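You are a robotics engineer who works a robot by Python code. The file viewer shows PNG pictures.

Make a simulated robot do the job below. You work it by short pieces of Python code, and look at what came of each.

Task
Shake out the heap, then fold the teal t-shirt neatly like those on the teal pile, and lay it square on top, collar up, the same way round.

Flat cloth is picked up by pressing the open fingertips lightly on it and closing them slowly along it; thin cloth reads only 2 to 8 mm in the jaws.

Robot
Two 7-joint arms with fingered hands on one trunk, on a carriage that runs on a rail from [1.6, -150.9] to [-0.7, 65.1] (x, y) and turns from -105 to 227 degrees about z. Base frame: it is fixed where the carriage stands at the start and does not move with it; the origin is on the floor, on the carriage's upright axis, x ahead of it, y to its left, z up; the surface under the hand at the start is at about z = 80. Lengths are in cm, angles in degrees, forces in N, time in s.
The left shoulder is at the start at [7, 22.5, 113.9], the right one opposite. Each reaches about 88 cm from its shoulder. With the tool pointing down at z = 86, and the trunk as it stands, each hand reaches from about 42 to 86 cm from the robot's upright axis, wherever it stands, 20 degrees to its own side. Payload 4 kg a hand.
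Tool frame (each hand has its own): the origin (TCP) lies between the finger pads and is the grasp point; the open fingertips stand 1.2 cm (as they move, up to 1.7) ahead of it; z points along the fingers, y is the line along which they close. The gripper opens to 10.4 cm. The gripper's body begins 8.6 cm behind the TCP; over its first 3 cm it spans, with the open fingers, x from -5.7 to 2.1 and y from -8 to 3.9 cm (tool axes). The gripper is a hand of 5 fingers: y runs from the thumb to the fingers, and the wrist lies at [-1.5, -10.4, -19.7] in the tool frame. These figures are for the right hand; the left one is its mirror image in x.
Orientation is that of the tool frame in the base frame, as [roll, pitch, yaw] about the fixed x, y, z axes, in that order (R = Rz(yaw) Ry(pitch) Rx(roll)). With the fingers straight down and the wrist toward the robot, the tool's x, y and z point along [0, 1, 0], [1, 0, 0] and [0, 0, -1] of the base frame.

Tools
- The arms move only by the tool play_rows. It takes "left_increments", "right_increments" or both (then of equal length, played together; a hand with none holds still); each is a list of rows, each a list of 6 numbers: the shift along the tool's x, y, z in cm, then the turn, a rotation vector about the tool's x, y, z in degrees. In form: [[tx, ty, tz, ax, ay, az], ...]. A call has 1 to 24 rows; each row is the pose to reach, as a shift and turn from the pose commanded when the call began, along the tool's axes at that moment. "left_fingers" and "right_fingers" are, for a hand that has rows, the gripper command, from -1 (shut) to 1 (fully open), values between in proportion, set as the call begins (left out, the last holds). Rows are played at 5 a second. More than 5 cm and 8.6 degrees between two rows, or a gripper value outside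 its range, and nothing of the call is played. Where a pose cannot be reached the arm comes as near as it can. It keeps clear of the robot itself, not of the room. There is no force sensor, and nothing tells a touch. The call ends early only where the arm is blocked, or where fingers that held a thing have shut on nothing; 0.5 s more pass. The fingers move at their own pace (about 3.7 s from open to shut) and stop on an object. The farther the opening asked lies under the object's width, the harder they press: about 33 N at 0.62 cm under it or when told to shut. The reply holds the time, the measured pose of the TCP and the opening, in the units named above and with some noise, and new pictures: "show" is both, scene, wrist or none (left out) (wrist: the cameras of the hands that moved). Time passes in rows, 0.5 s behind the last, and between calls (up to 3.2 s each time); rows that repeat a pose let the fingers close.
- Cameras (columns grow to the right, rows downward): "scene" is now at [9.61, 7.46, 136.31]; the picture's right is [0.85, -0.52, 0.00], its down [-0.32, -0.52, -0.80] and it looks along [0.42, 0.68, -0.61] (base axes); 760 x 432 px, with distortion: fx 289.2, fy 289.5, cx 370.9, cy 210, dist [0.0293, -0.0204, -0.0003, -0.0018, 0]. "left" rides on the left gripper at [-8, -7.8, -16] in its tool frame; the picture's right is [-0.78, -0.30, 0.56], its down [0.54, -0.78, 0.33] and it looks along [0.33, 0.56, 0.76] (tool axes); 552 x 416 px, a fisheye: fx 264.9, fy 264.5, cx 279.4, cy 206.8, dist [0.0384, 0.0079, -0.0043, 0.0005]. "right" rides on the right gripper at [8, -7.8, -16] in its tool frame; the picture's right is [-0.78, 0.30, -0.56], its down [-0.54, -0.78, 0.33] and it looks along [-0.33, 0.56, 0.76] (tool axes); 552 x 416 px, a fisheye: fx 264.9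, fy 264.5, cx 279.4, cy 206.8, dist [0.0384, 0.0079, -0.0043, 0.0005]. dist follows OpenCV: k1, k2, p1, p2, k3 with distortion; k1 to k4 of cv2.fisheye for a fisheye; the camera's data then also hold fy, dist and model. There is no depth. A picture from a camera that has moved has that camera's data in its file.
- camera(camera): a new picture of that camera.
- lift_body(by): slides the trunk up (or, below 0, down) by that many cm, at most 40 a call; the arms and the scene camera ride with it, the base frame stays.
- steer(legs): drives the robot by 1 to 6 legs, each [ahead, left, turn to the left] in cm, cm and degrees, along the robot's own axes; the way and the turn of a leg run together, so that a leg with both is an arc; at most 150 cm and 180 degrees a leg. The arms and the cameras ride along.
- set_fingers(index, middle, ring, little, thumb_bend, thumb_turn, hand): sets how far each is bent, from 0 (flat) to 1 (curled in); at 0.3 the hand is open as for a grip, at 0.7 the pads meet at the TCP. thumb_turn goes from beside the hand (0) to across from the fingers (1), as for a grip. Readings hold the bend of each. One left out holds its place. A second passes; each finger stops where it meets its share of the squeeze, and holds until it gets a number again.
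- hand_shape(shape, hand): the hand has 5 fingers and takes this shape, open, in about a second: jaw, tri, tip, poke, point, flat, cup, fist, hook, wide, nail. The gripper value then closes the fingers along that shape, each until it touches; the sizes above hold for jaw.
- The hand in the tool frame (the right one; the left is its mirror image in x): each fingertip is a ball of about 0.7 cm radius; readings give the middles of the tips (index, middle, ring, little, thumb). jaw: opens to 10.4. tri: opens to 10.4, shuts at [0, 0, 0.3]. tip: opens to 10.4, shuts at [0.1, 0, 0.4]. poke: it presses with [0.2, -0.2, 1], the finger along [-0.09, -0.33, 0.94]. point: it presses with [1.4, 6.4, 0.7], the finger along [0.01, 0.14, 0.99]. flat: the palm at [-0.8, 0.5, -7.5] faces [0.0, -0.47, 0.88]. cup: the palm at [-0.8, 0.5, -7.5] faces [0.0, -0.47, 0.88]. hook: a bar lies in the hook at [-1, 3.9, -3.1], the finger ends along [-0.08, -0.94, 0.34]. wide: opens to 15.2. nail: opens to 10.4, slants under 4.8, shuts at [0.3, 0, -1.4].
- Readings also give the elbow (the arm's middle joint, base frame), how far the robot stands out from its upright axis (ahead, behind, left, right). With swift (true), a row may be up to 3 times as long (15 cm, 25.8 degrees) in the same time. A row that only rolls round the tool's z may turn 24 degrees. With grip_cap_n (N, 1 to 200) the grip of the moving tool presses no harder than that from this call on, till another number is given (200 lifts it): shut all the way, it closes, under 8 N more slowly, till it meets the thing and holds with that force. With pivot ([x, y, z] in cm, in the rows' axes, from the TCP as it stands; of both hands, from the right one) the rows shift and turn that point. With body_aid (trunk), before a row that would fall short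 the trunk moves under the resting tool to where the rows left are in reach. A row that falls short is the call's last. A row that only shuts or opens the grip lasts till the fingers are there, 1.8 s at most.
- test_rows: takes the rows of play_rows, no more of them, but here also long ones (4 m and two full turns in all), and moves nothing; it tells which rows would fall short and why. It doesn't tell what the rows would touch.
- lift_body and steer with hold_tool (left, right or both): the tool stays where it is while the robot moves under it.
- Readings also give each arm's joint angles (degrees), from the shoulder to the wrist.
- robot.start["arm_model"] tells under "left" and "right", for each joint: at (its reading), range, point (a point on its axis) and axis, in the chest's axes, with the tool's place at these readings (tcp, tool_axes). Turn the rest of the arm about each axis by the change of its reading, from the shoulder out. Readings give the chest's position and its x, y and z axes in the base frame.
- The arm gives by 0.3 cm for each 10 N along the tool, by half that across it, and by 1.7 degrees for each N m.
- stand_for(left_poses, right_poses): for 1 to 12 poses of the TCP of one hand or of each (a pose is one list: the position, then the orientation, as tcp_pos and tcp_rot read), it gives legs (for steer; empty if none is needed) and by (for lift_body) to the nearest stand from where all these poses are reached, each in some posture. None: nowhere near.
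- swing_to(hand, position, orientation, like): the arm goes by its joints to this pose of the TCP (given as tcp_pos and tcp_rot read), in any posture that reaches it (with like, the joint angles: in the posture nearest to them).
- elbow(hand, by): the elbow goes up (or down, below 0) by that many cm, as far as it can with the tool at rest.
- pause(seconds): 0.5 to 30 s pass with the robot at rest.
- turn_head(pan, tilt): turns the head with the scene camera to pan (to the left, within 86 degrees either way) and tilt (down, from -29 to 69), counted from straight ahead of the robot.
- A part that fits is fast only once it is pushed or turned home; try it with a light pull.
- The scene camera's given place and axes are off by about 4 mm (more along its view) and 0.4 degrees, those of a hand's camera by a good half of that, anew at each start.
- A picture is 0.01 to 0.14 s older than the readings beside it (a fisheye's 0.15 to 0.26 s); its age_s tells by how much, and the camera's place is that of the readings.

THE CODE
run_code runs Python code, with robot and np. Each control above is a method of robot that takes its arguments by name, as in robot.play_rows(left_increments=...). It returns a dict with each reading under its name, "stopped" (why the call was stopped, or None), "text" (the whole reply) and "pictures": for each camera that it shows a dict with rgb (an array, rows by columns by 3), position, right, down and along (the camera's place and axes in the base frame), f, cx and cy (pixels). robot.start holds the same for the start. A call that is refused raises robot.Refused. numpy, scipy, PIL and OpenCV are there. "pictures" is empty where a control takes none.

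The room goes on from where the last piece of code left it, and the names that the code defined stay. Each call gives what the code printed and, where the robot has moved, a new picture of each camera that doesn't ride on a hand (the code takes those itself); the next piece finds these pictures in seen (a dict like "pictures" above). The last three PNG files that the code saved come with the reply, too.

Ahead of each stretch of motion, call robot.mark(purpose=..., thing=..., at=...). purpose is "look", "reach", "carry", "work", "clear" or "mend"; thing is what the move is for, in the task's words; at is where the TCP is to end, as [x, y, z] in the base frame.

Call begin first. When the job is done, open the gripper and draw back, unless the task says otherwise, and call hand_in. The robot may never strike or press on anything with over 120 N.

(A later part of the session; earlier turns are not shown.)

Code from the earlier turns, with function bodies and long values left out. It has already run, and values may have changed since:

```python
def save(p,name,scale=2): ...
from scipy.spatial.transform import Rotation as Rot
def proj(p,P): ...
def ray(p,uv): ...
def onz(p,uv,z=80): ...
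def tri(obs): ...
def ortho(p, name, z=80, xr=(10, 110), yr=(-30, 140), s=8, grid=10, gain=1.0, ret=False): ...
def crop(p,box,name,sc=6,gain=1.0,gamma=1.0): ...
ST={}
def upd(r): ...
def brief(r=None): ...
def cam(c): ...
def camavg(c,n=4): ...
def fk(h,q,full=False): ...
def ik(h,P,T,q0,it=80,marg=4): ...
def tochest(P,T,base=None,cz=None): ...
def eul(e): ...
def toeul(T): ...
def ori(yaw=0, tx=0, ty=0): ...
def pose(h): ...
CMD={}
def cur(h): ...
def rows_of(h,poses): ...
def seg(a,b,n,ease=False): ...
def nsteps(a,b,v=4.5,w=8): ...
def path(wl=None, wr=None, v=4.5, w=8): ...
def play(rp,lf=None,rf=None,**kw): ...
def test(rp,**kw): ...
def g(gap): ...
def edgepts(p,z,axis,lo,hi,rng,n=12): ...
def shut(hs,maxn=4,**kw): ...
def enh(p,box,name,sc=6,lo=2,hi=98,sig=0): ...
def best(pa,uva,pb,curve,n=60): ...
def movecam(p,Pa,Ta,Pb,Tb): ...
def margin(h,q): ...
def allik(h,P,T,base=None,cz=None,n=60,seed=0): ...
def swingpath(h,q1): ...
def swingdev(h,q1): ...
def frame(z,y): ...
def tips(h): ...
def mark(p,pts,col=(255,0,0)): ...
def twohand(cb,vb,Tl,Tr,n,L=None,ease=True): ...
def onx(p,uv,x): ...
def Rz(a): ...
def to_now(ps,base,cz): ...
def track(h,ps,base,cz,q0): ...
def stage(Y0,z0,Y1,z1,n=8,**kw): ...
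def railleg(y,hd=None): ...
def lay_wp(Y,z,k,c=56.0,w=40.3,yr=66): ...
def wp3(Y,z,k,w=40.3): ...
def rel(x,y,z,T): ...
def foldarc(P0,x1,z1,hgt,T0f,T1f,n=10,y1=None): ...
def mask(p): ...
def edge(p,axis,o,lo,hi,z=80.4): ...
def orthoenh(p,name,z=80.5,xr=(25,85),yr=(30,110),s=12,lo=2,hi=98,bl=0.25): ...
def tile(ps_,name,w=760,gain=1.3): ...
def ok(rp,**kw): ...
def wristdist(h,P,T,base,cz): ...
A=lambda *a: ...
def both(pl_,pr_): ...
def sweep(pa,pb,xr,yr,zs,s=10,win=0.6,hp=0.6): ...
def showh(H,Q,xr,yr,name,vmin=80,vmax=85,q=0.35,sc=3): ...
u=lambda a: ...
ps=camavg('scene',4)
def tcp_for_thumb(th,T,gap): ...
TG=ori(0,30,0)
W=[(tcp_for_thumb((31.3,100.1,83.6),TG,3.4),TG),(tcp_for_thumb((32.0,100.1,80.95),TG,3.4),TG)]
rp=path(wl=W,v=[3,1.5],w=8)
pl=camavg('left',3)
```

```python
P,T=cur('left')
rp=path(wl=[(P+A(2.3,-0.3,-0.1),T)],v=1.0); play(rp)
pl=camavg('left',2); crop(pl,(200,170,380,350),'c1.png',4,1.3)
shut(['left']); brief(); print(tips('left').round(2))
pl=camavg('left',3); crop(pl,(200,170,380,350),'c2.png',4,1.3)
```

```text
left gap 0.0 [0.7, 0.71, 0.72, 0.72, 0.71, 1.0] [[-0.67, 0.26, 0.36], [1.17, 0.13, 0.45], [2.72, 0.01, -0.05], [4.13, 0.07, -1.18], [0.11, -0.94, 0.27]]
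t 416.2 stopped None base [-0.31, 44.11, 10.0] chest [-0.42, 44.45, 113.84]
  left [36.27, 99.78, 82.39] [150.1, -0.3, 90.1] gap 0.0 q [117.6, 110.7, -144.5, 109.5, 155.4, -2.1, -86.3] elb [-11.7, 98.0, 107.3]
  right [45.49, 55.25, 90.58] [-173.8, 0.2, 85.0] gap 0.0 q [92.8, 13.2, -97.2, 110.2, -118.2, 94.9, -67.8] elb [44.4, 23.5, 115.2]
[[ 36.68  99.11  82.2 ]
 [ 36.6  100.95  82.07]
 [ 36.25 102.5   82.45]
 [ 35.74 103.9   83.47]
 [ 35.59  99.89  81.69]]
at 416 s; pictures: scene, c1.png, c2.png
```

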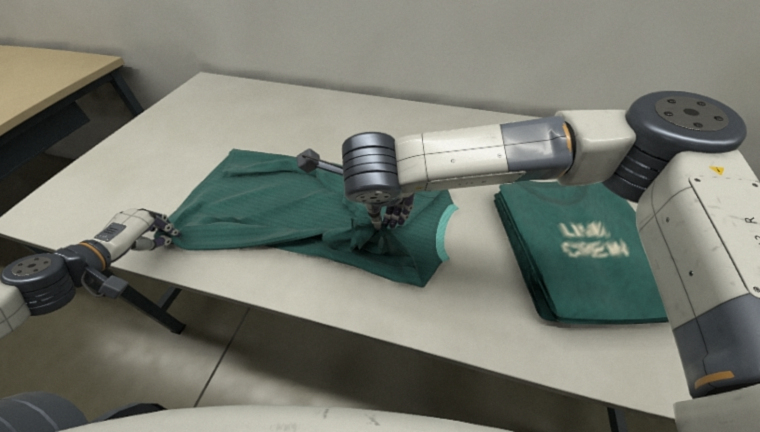

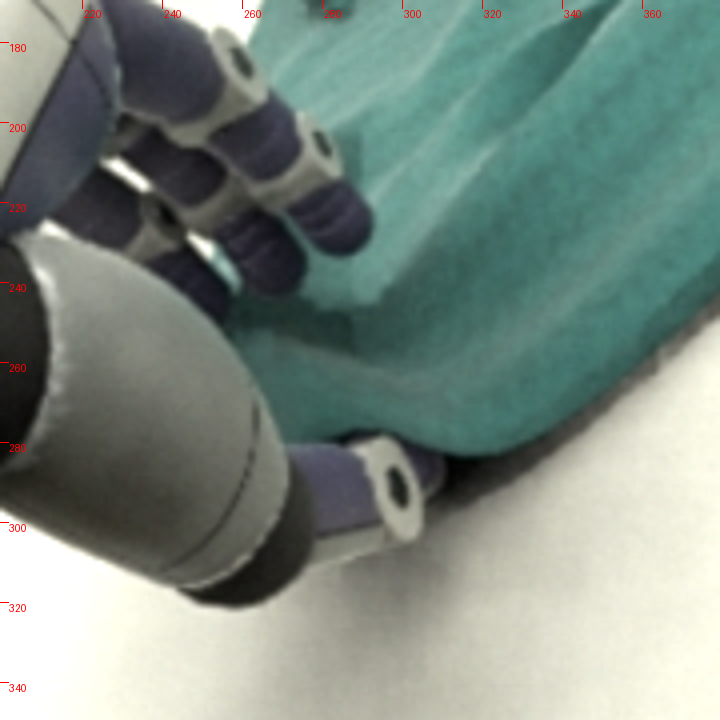

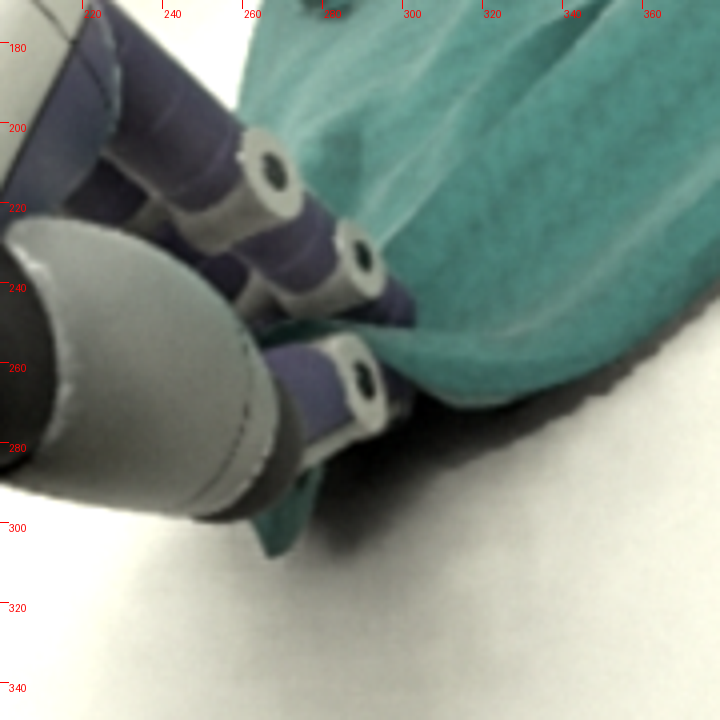

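```python
robot.mark(purpose='work',thing='near side of the teal t-shirt',at=[48.4,102.2,82.6])
wl=[(A(35.6,101.0,84.2),ori(0,26,0)),(A(38.5,101.6,85.2),ori(0,16,0)),(A(42,102,85.4),ori(0,4,0)),(A(45,102.2,84.8),ori(0,-8,0)),(A(47.3,102.2,83.6),ori(0,-18,0))]
wr=[(A(45.0,55.2,91.0),ori(-5,-6,0)),(A(47,55,91.0),ori(-6,-6,0)),(A(50,54.7,90),ori(-8,-7,0)),(A(52.5,54.4,88.6),ori(-10,-8,0)),(A(54.5,54.2,87.0),ori(-12,-9,0))]
rp=path(wl=wl,wr=wr,v=2.0,w=6)
print(ok(rp),len(rp['left']))
if ok(rp)[0]:
    play(rp); brief(); print(ST['left_fingertips'],ST['right_fingertips'])
    pl=camavg('left',3); pr=camavg('right',3); ps=camavg('scene',3)
    crop(ps,(130,140,470,320),'c.png',4,1.5); ortho(ps,'os.png',80.3,(30,76),(34,112),13); tile([pl,pr],'h.png')
```

```text
(True, 'every row is in reach') 11
t 419.9 stopped None base [-0.31, 44.11, 10.0] chest [-0.4, 44.43, 113.78]
  left [47.34, 102.12, 83.62] [-162.0, 0.0, 89.9] gap 0.0 q [-58.2, 131.6, 13.5, 74.5, 140.4, -33.9, -19.5] elb [18.5, 96.1, 124.2]
  right [54.49, 54.17, 86.97] [-171.0, -0.1, 77.9] gap 0.0 q [89.2, 14.7, -98.7, 93.4, -118.7, 87.1, -76.3] elb [44.41, 22.6, 113.0]
[[-0.63, 0.25, 0.46], [1.17, 0.13, 0.45], [2.72, 0.01, -0.05], [4.13, 0.07, -1.18], [-0.03, -0.76, 0.32]] [[0.68, 0.34, 0.38], [-1.17, 0.03, 0.37], [-2.79, -0.06, -0.03], [-4.34, 0.15, -1.14], [-0.04, -0.65, 0.29]]
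at 421 s; pictures: scene, c.png, os.png, h.png
```

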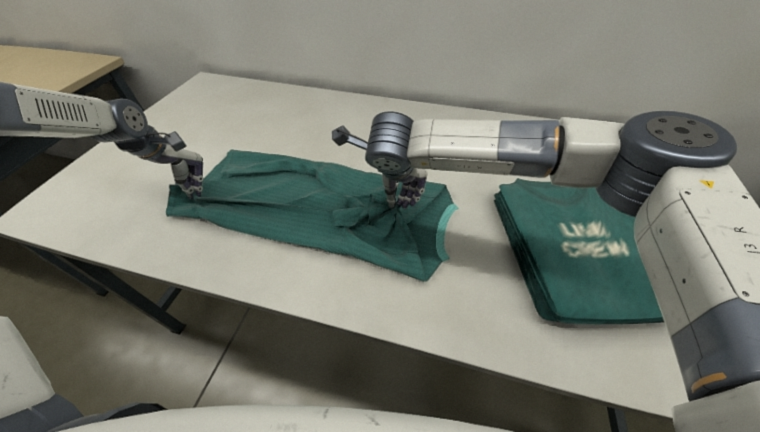

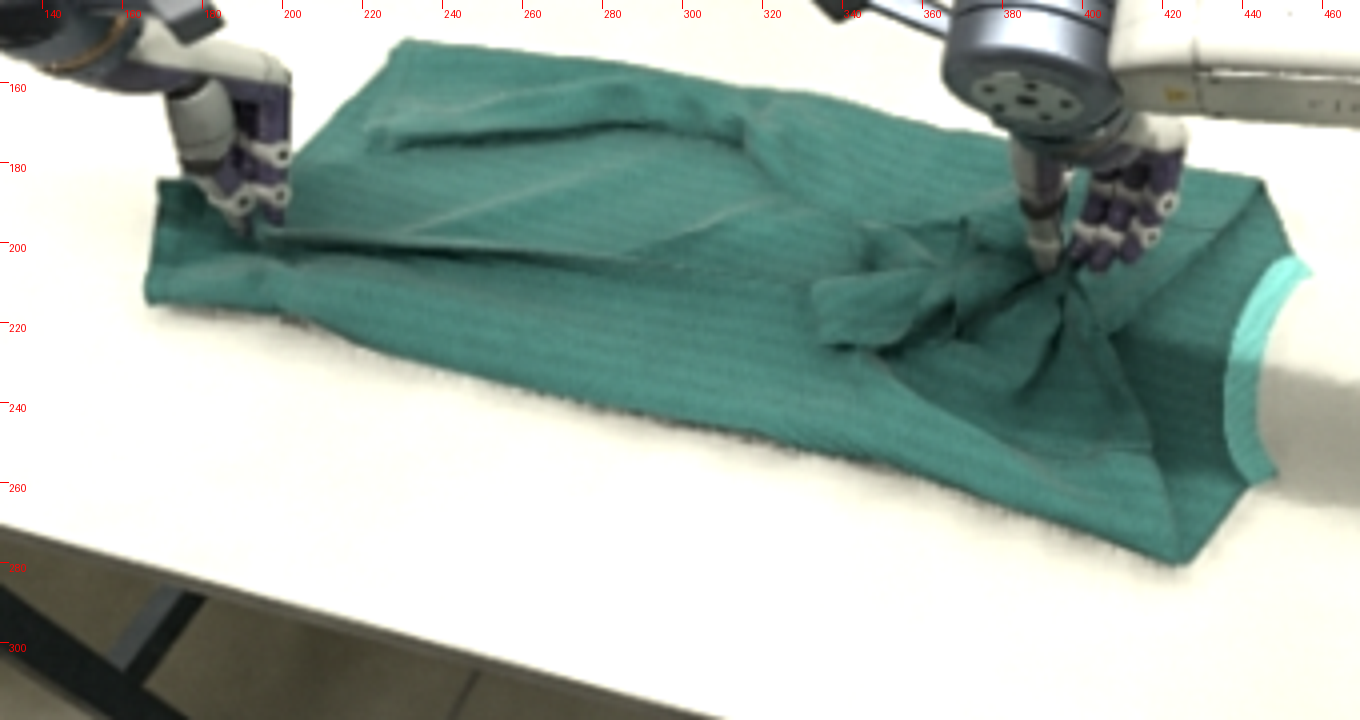

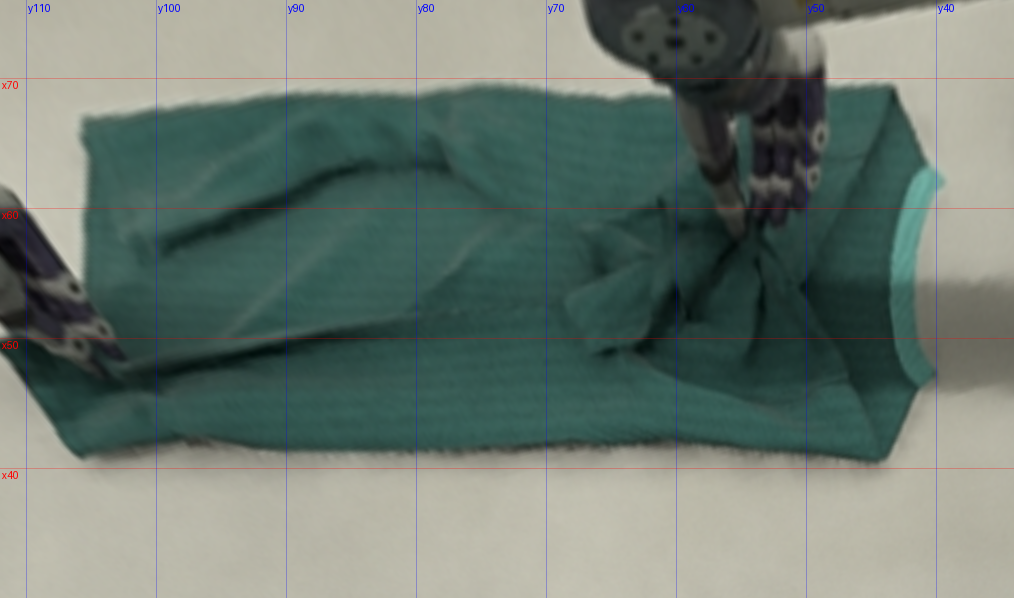

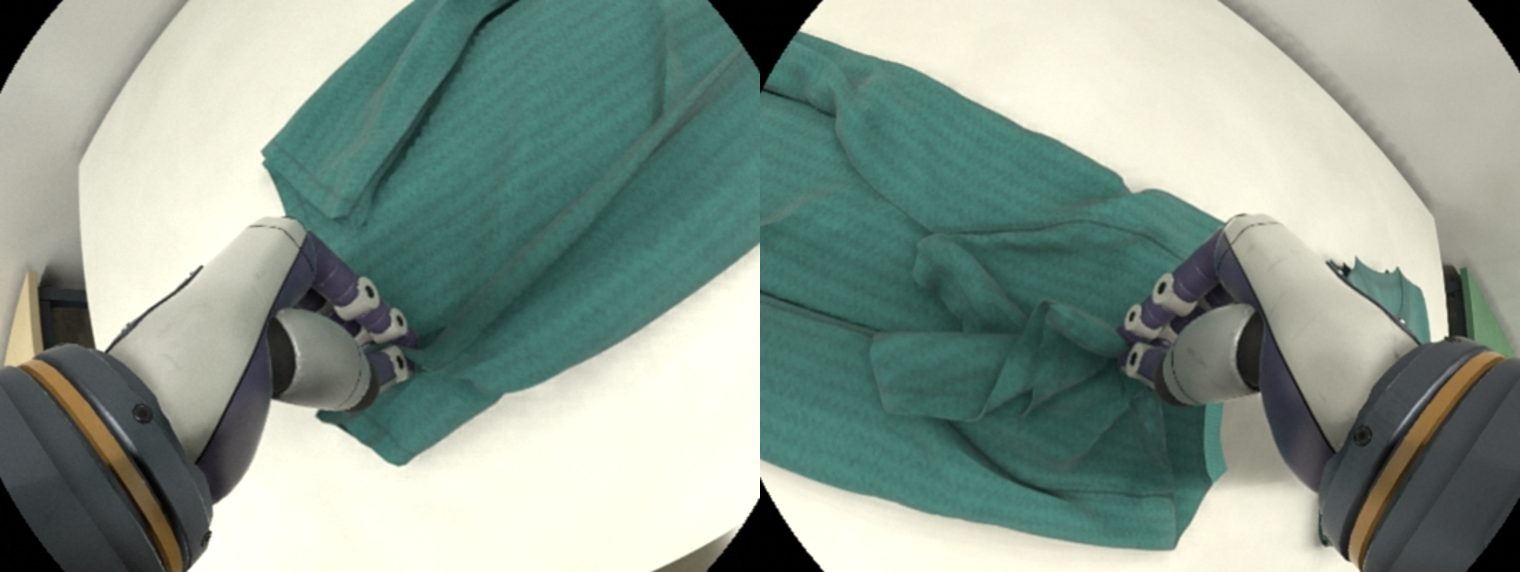

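```python
rp=path(wl=[(A(48.4,101.0,82.8),ori(0,-20,0))],v=1.2); play(rp)
robot.mark(purpose='clear',thing='hem corner of the teal t-shirt',at=[53,100.6,87])
a=cur('left'); b=(A(49.6,101,83.0),ori(0,-12,0)); c=(A(53.2,101,83.2),ori(0,-3,0)); d=(A(54,100.5,87),ori(-6,0,0))
rp={'left':[a]+seg(a,b,2)+seg(b,c,3)+seg(c,d,2)}
print(ok(rp))
play(rp,lf=g(3.4)); brief()
pl=camavg('left',3); pr=camavg('right',4); ps=camavg('scene',4)
crop(ps,(130,140,470,320),'c.png',4,1.5); tile([pl,pr],'h.png'); ortho(pl,'ol.png',80.8,(36,74),(75,112),20,gain=1.3)
```

```text
(True, 'every row is in reach')
t 424.3 stopped None base [-0.31, 44.11, 10.0] chest [-0.39, 44.44, 113.83]
  left [53.98, 100.41, 87.03] [-179.7, -0.2, 83.8] gap 3.46 q [-61.4, 124.1, 28.9, 75.6, 134.6, -25.2, -25.5] elb [15.9, 98.2, 121.8]
  right [54.5, 54.17, 86.95] [-171.0, -0.1, 77.9] gap 0.0 q [89.2, 14.7, -98.8, 93.4, -118.9, 87.1, -76.2] elb [44.4, 22.6, 113.1]
at 424 s; pictures: scene, c.png, h.png, ol.png
```

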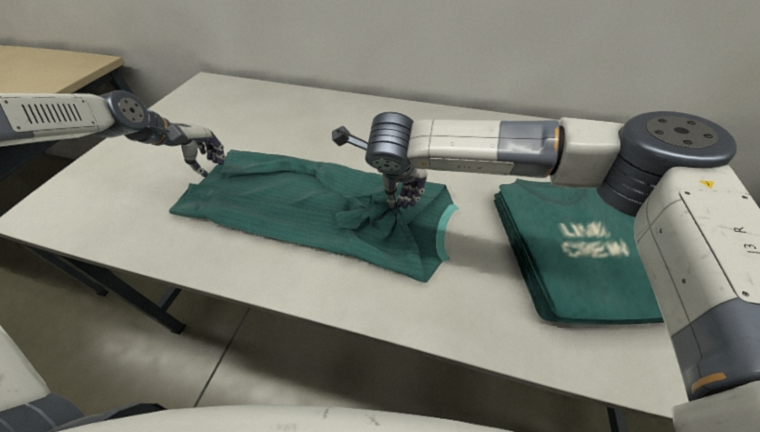

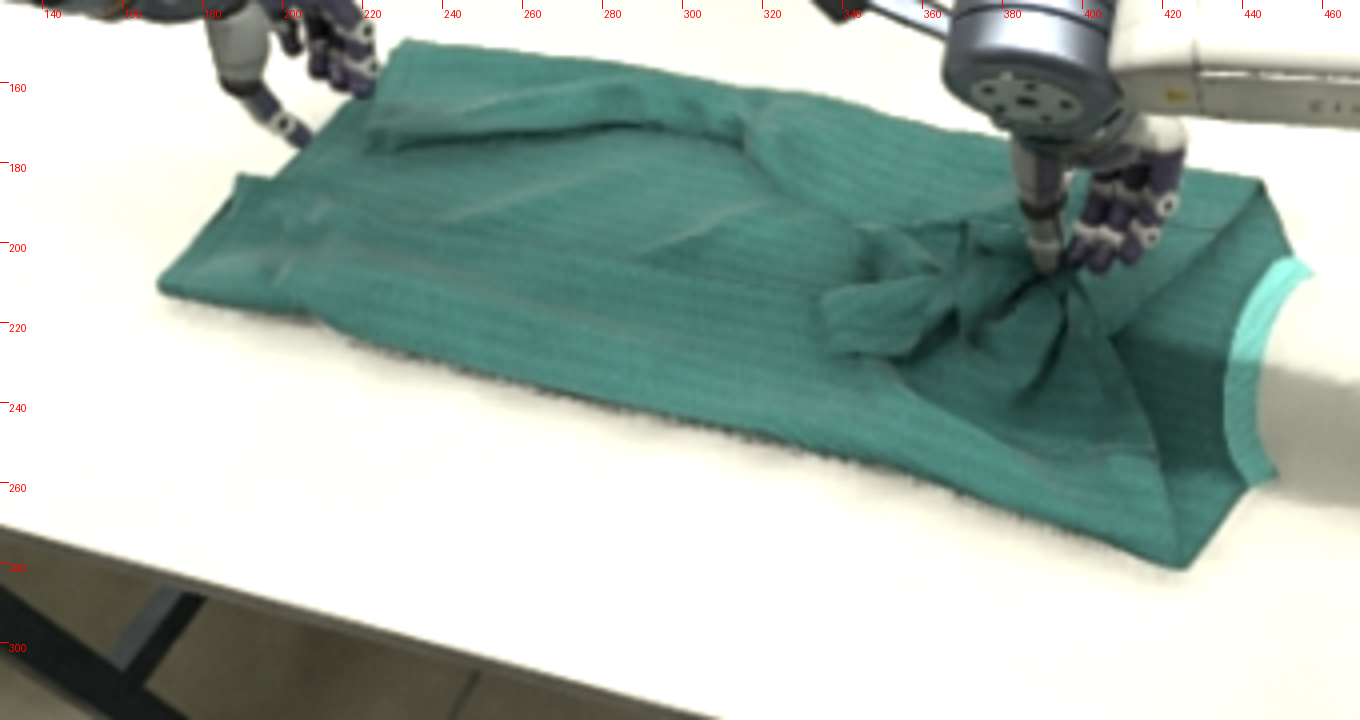

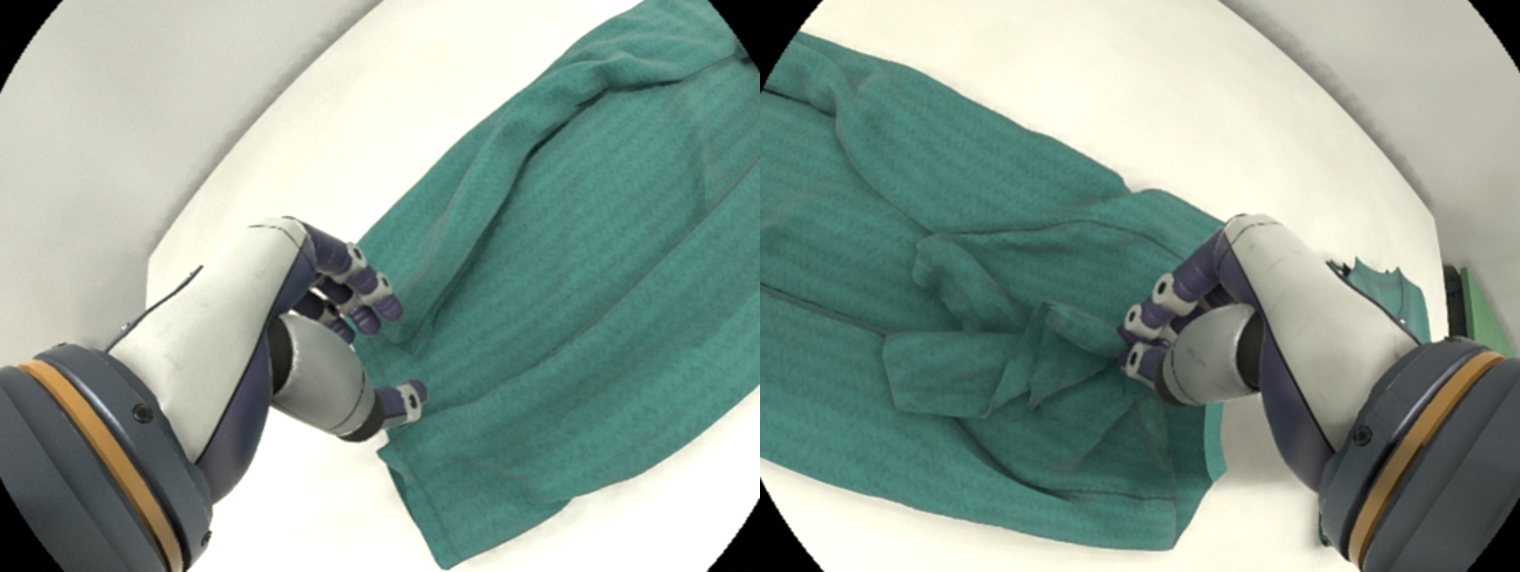

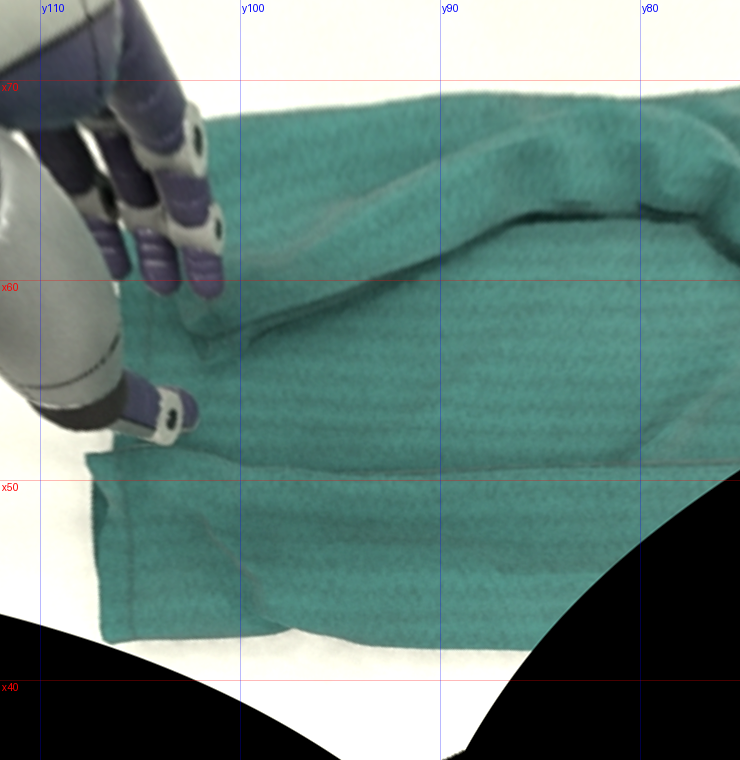

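```python
crop(pr,(80,200,310,350),'c1.png',6,1.5)
crop(ps,(325,180,435,265),'c2.png',11,2.0)
crop(pl,(270,0,552,270),'c3.png',4,1.3)
```

```text
at 424 s; pictures: c1.png, c2.png, c3.png
```

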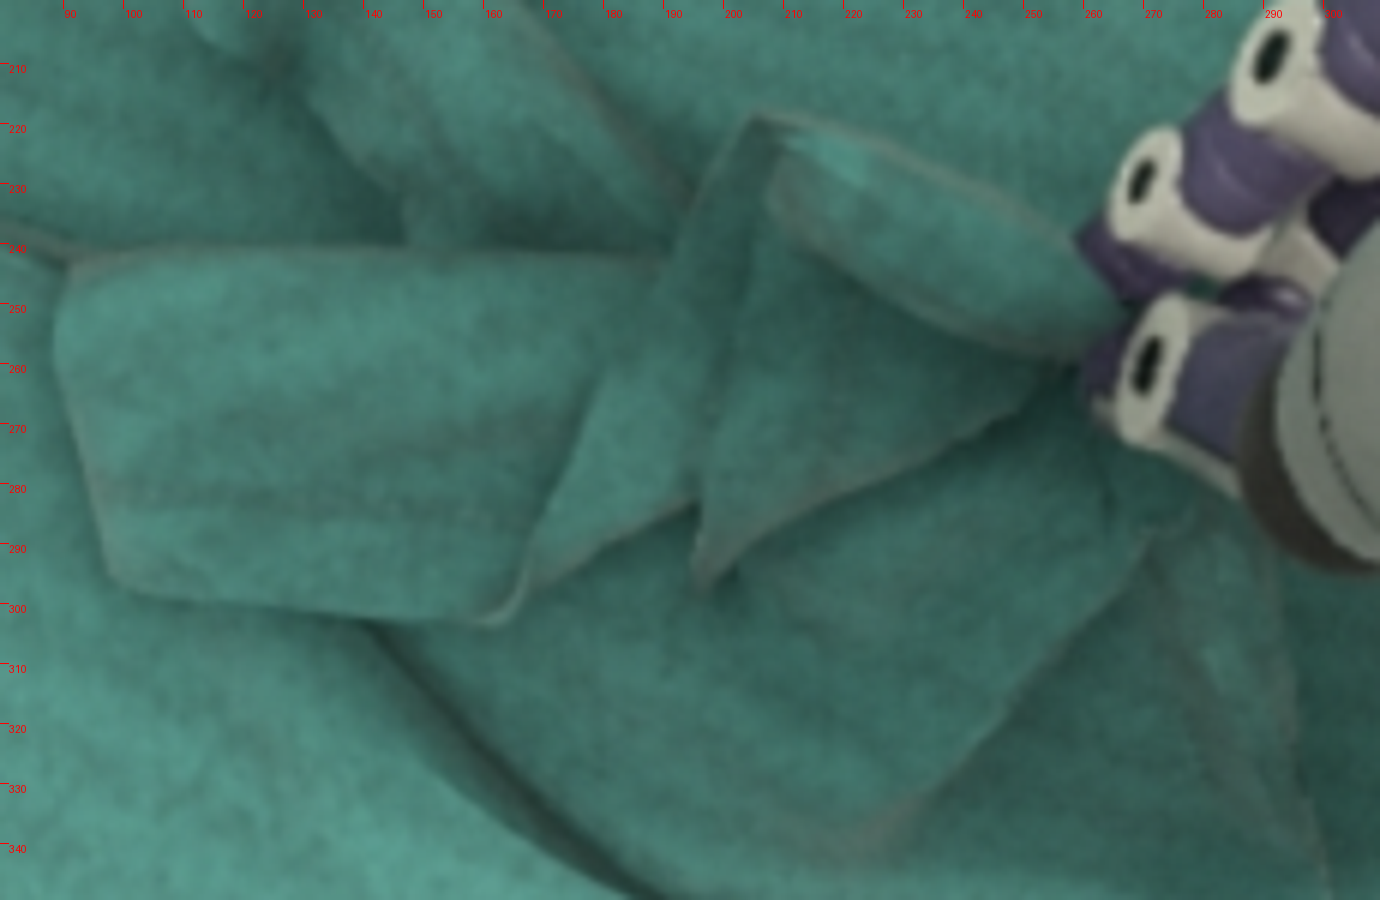

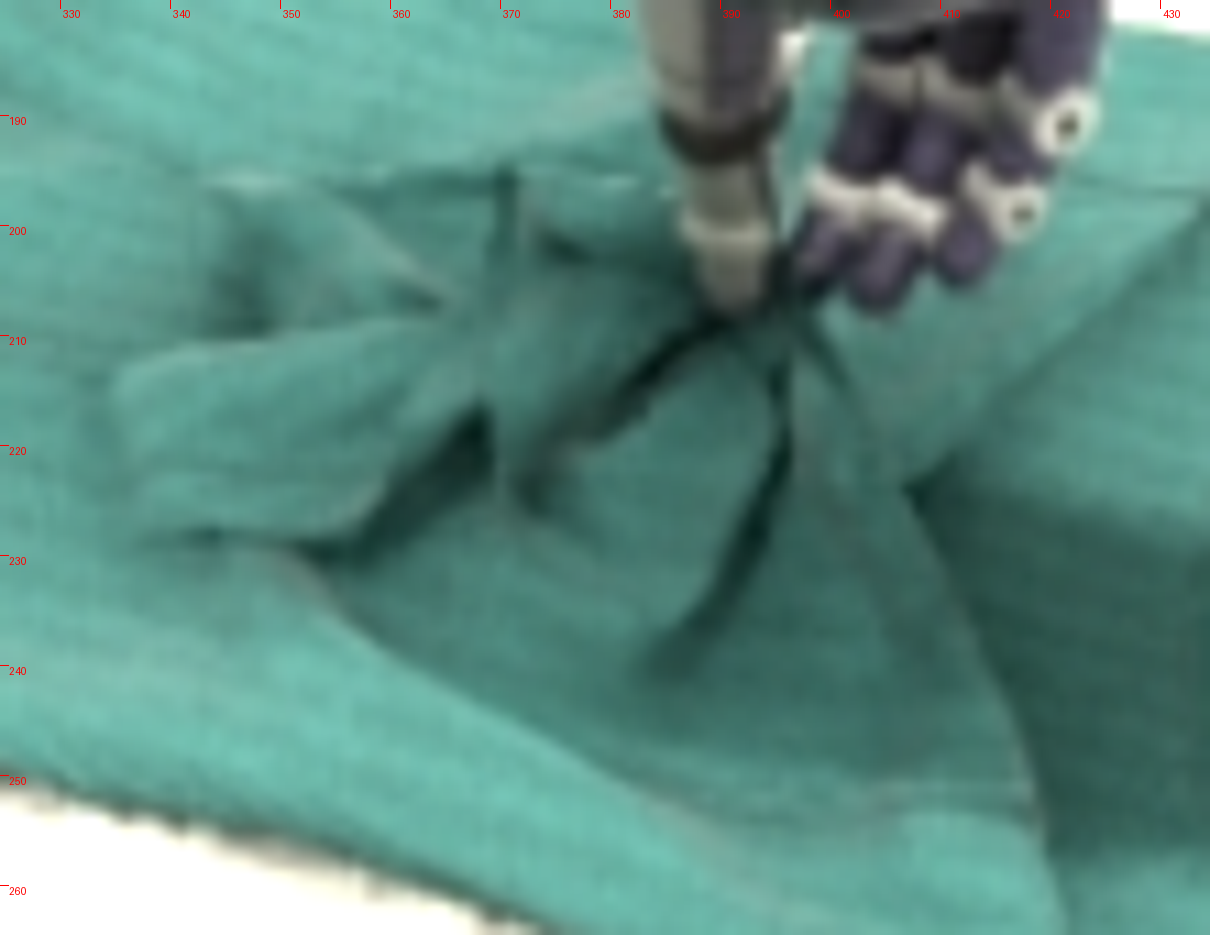

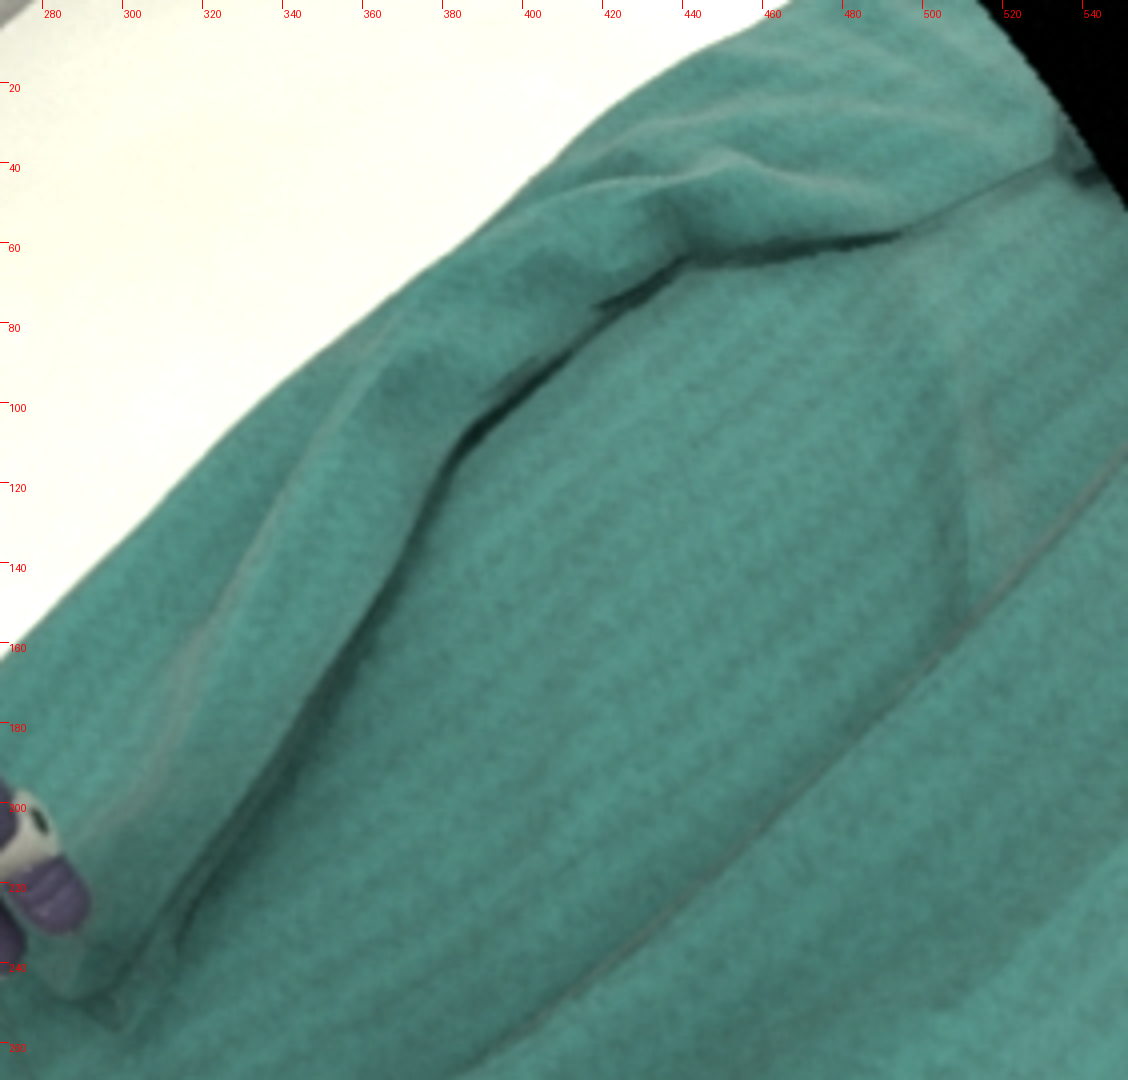

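```python
F={'armpit':((91,243),(334.5,213)),'lowcorner':((98,297),(337.5,227.5)),'k1':((162,303),(356,227.5)),'k2':((205,219),(370.5,195)),'k3':((196,297),(370.5,225)),'seam':((141,303),(350,229))}
for k,(a,b) in F.items():
    X,r=tri([(pr,a),(ps,b)]); print(k,X.round(1),r)
for yaw,tx in ((-30,30),(-45,30),(-20,35),(-60,20)):
    T=ori(yaw,tx,0)
    rp=path(wl=[(A(48,72,88),T),(A(49,64.5,83.3),T),(A(52,67,88),ori(yaw,10,0)),(A(58.5,69.5,84),ori(-45,-15,0))]); print(yaw,tx,ok(rp),len(rp['left']))
```

```text
armpit [51.5 67.3 81.5] [0.17 0.17]
lowcorner [47.7 65.4 81.4] [0.01 0.01]
k1 [48.6 60.8 82. ] [0.45 0.45]
k2 [55.5 59.7 85.9] [0.09 0.09]
k3 [49.9 58.  82.3] [0.18 0.18]
seam [48.2 62.2 81.4] [0.3 0.3]
-30 30 (False, 'left hand would fall short: row 9, 12, 13, 14, 15, 16 (row 9: joint 1, 2 at its end (1 is at the shoulder); short by 1.1 cm and 0.0 degrees; another posture of the arm reaches the last pose; with body_aid the robot looks for a place from which the rows are in reach)') 16
-45 30 (False, 'left hand would fall short: row 6, 7, 8, 9, 10, 11, 15, 16 (row 6: joint 1, 5 at its end (1 is at the shoulder); short by 4.1 cm and 7.0 degrees; another posture of the arm reaches the last pose; with body_aid the robot looks for a place from which the rows are in reach)') 16
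-20 35 (False, 'left hand would fall short: row 9, 10, 12, 13, 14, 15, 16, 17, 18 (row 9: joint 1, 2 at its end (1 is at the shoulder); short by 3.5 cm and 0.0 degrees; another posture of the arm reaches the last pose; with body_aid the robot looks for a place from which the rows are in reach)') 18
-60 20 (False, 'left hand would fall short: row 7, 8, 9, 10, 11, 14, 15, 16 (row 7: joint 1, 5 at its end (1 is at the shoulder); short by 1.1 cm and 2.0 degrees; another posture of the arm reaches the last pose; with body_aid the robot looks for a place from which the rows are in reach)') 16
at 424 s; pictures: scene
```

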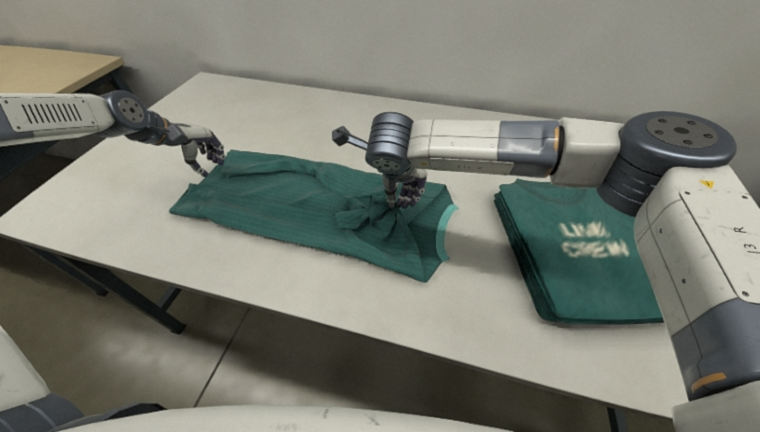

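```python
xr=(54,72); yr=(66,90)
H,Q=sweep(pl,pr,xr,yr,np.arange(80,86,0.1))[:2]
showh(H,Q,xr,yr,'hh.png')
ortho(pl,'ol.png',82,(52,74),(66,108),24,gain=1.3)
ortho(ps,'os.png',82,(52,74),(66,108),24,gain=1.9)
```

```text
at 424 s; pictures: hh.png, ol.png, os.png
```

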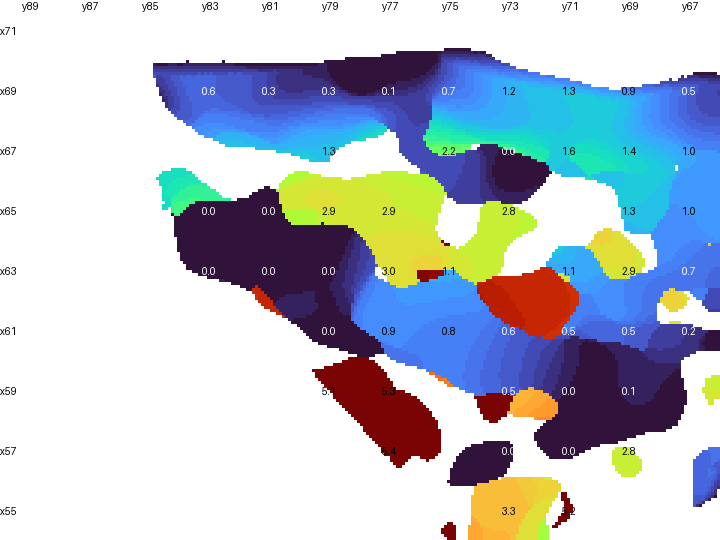

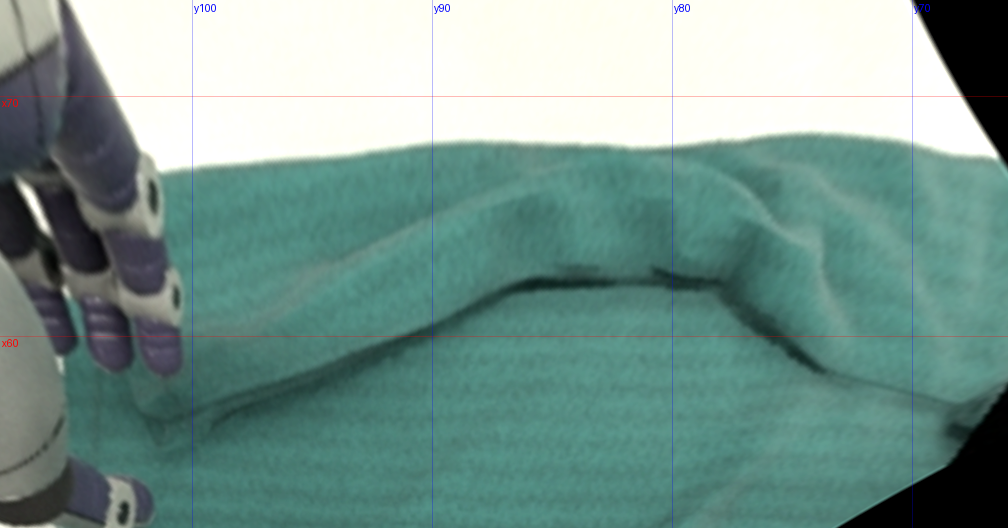

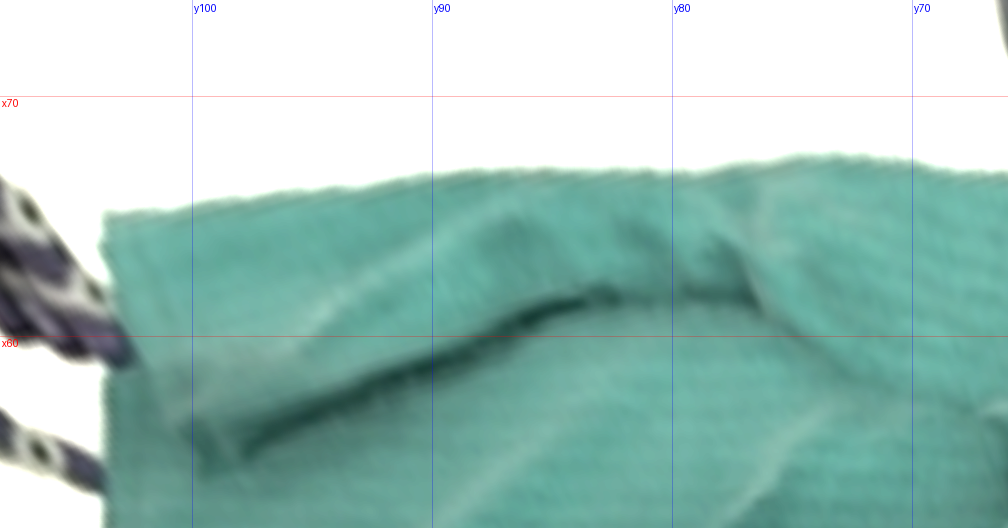

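```python
base=ST['robot x, y, heading']; cz=ST['chest position'][2]
for yaw,tx in ((-30,30),(-45,25)):
    Ps=[(A(44,69,88),ori(yaw,tx,0)),(A(49.5,63.5,84),ori(yaw,tx,0)),(A(53,67,89),ori(-40,8,0)),(A(58,69.5,83.5),ori(-45,-15,0))]
    print(yaw,tx)
    for P,T in Ps: print('  ',P,allik('left',P,T,n=25))
rp=path(wr=[(A(53,54.2,89),ori(-12,-9,30))]); print(ok(rp))
print(track('right',rp['right'],base,cz,ST['right_joint angles']))
```

```text
-30 30
   [44. 69. 88.] {'B-': (9, [-57, 126, 16, 130, -50, -33, 142], [25.0, 50.0, 10.0]), 'A+': (14, [1, 5, 13, 130, -129, 79, 145], [10.0, 26.0, -34.0]), 'A-': (14, [95, 73, -126, 130, -20, -19, 99], [19.0, 54.0, -0.0])}
   [49.5 63.5 84. ] {'A+': (20, [4, -3, 4, 120, -139, 71, 141], [11.0, 21.0, -34.0]), 'A-': (24, [10, 34, -23, 120, 42, -44, -4], [14.0, 41.0, -28.0])}
   [53. 67. 89.] {'B+': (3, [-58, 144, 32, 106, -59, 4, 168], [32.0, 42.0, 14.0]), 'A+': (6, [35, 28, -22, 106, -124, 81, 166], [26.0, 38.0, -24.0]), 'A-': (38, [55, 48, -56, 106, 71, -57, -1], [27.0, 47.0, -13.0]), 'B-': (4, [-58, 143, 33, 107, 111, -5, -2], [32.0, 42.0, 13.0])}
   [58.  69.5 83.5] {'A+': (17, [47, 14, -24, 78, -138, 98, 150], [33.0, 30.0, -21.0]), 'A-': (52, [79, 35, -87, 78, 87, -63, -13], [36.0, 40.0, -5.0])}
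-45 25
   [44. 69. 88.] {'A-': (22, [17, 61, -27, 122, 82, -39, -22], [14.0, 52.0, -16.0]), 'A+': (22, [7, 25, 4, 122, -111, 77, 146], [13.0, 37.0, -30.0]), 'B+': (1, [-65, 115, 35, 122, 68, 4, 13], [22.0, 53.0, 5.0])}
   [49.5 63.5 84. ] {'B-': (1, [-65, 146, 21, 113, -71, -29, 170], [34.0, 41.0, 10.0]), 'A+': (32, [12, 11, -2, 112, -125, 77, 140], [16.0, 29.0, -32.0]), 'B+': (1, [-65, 146, 21, 113, 109, 29, -10], [34.0, 41.0, 10.0]), 'A-': (32, [26, 46, -37, 112, 70, -41, -19], [19.0, 46.0, -21.0])}
   [53. 67. 89.] {'B+': (3, [-58, 144, 32, 106, -59, 4, 168], [32.0, 42.0, 14.0]), 'A+': (6, [35, 28, -22, 106, -124, 81, 166], [26.0, 38.0, -24.0]), 'A-': (38, [55, 48, -56, 106, 71, -57, -1], [27.0, 47.0, -13.0]), 'B-': (4, [-58, 143, 33, 107, 111, -5, -2], [32.0, 42.0, 13.0])}
   [58.  69.5 83.5] {'A+': (17, [47, 14, -24, 78, -138, 98, 150], [33.0, 30.0, -21.0]), 'A-': (52, [79, 35, -87, 78, 87, -63, -13], [36.0, 40.0, -5.0])}
(True, 'every row is in reach')
[(np.float64(0.0), 36, [93, 18, -103, 99, -119, 79, -70], [40.0, -31.0, 1.0], [47.0, -1.0, -6.0]), (np.float64(0.0), 39, [93, 23, -103, 104, -123, 73, -64], [39.0, -34.0, 1.0], [46.0, -3.0, -6.0]), (np.float64(0.0), 34, [90, 27, -102, 109, -129, 69, -60], [38.0, -36.0, -0.0], [44.0, -5.0, -6.0]), (np.float64(0.0), 28, [86, 32, -99, 113, -136, 65, -56], [37.0, -39.0, -2.0], [43.0, -8.0, -7.0])]
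at 424 s; pictures: scene
```

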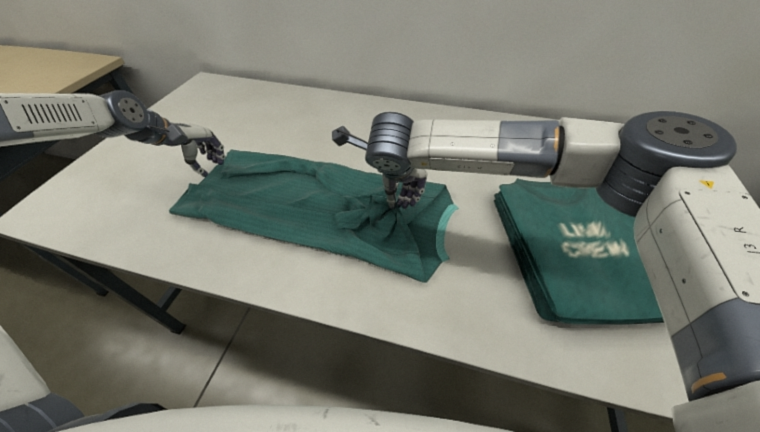

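```python
def toworld(p,t):
    b=ST['robot x, y, heading']; return Rz(b[2])@p+np.array([b[0],b[1],ST['chest position'][2]]),Rz(b[2])@t
def swingpath(h,P,T,like):
    p,t=tochest(P,T); q1,e=ik(h,p,t,like); q0=np.array(ST[h+'_joint angles']); print('q1',q1.round(),e)
    for s in np.linspace(0,1,9):
        p,t,pts,_=fk(h,q0+(q1-q0)*s,True); print(round(s,2),toworld(p,t)[0].round(1),'elb',toworld(pts[3],t)[0].round(),'wr',toworld(pts[5],t)[0].round())
    return q1
def rpy(T): return Rot.from_matrix(T).as_euler('xyz',degrees=True).tolist()
P1=A(45,72,91); T1=ori(-45,25,0)
q1=swingpath('left',P1,T1,[17,61,-27,120,82,-39,-22])
print(rpy(T1), np.abs(eul(rpy(T1))-T1).max())
```

```text
q1 [ 20.  64. -24. 119.  91. -42. -27.] 0.012430456129608433
0.0 [ 54.  100.2  87.1] elb [ 16.  98. 122.] wr [ 44. 103. 107.]
0.12 [ 49.3 103.3  88.6] elb [ 11.  99. 122.] wr [ 39. 105. 108.]
0.25 [ 45.1 104.2  88.6] elb [  6. 101. 121.] wr [ 35. 107. 108.]
0.38 [ 42.1 102.8  87.6] elb [  2. 101. 119.] wr [ 31. 106. 107.]
0.5 [40.7 99.4 86.4] elb [ -1. 101. 115.] wr [ 30. 104. 105.]
0.62 [40.9 94.2 85.6] elb [ -2. 101. 111.] wr [ 29. 101. 103.]
0.75 [42.1 87.6 85.9] elb [ -1. 101. 107.] wr [ 30.  97. 103.]
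0.88 [43.7 80.1 87.7] elb [  1. 100. 103.] wr [ 32.  92. 103.]
1.0 [45. 72. 91.] elb [  4.  98. 100.] wr [ 33.  86. 104.]
[155.0, 0.0, 44.99999999999998] 1.1102230246251565e-16
at 424 s; pictures: none, as the robot has not moved
```

```python
robot.mark(purpose='reach',thing='lower corner of the near cuff',at=[49.5,63.5,84])
r=upd(robot.swing_to(hand='left',position=P1.tolist(),orientation=rpy(T1),like=q1.round(1).tolist())); CMD.pop('left',None); print(r['stopped'])
rp=path(wl=[(A(45.3,70.5,89),T1)],wr=[(A(53,54.2,89.5),ori(-12,-9,28))],v=2,w=7); print(ok(rp))
play(rp); brief(); print(ST['right_fingertips'])
pl=camavg('left',4); pr=camavg('right',4); ps=camavg('scene',4)
tile([pl,pr],'h.png'); crop(ps,(290,150,470,300),'c.png',6,1.7)
```

```text
None
(True, 'every row is in reach')
t 429.1 stopped None base [-0.31, 44.11, 10.0] chest [-0.41, 44.44, 113.92]
  left [45.33, 70.42, 89.03] [155.2, -0.4, 45.0] gap 3.46 q [19.6, 59.8, -26.2, 119.1, 85.1, -41.5, -24.8] elb [5.2, 97.7, 97.7]
  right [53.03, 54.18, 89.54] [-171.3, -28.0, 78.0] gap 0.0 q [83.2, 31.5, -93.8, 112.8, -134.8, 69.5, -60.8] elb [42.5, 12.8, 110.3]
[[0.68, 0.34, 0.38], [-1.17, 0.11, 0.44], [-2.79, -0.06, -0.03], [-4.34, 0.15, -1.14], [-0.04, -0.65, 0.29]]
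at 429 s; pictures: scene, h.png, c.png
```

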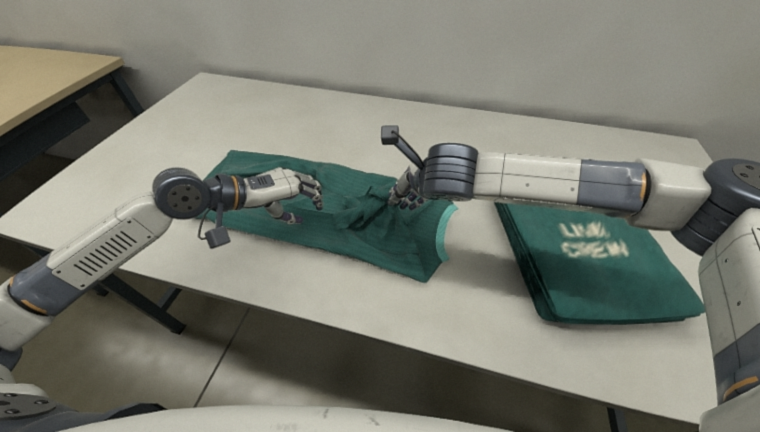

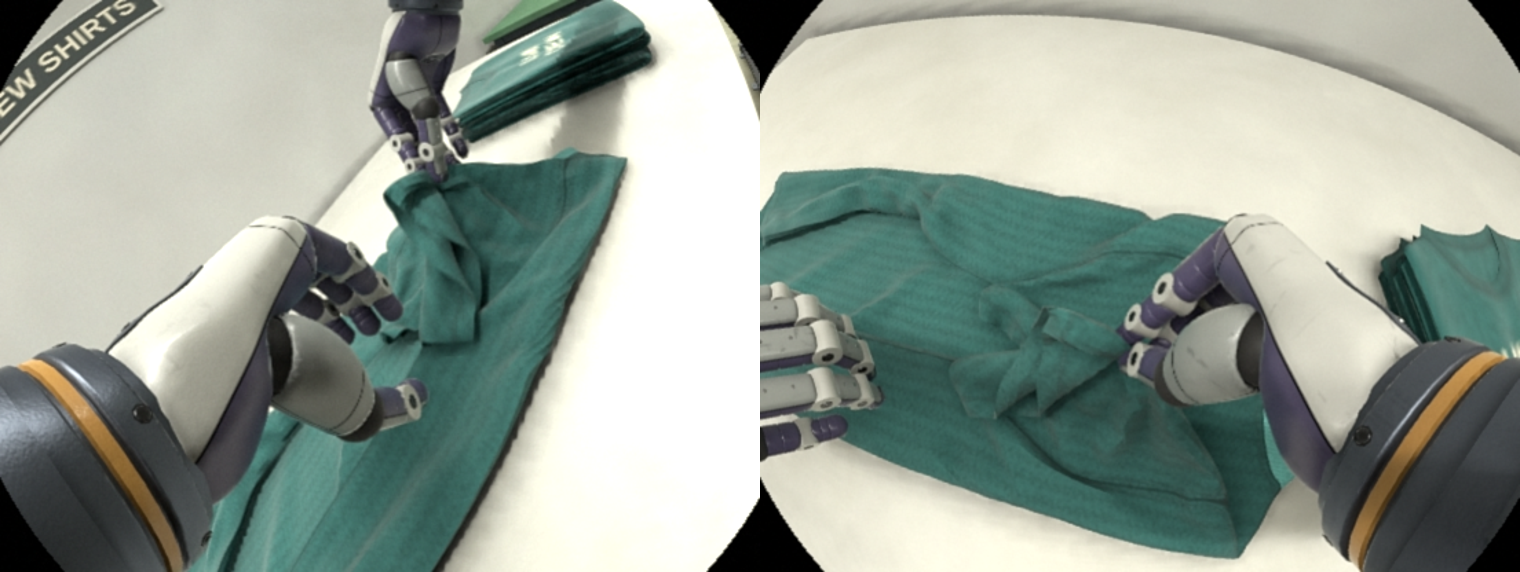

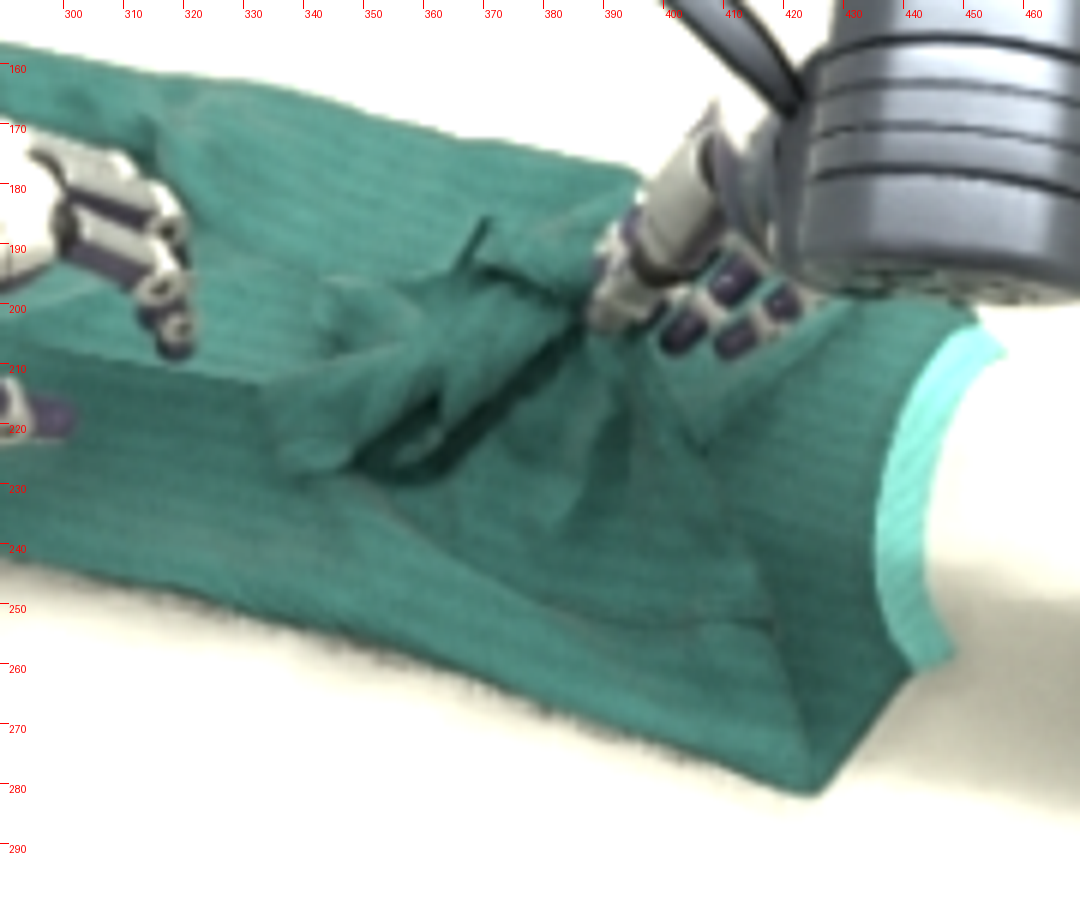

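```python
crop(pl,(260,110,400,270),'c1.png',7,1.4)
crop(pr,(120,200,290,330),'c2.png',7,1.6)
```

```text
at 429 s; pictures: c1.png, c2.png
```

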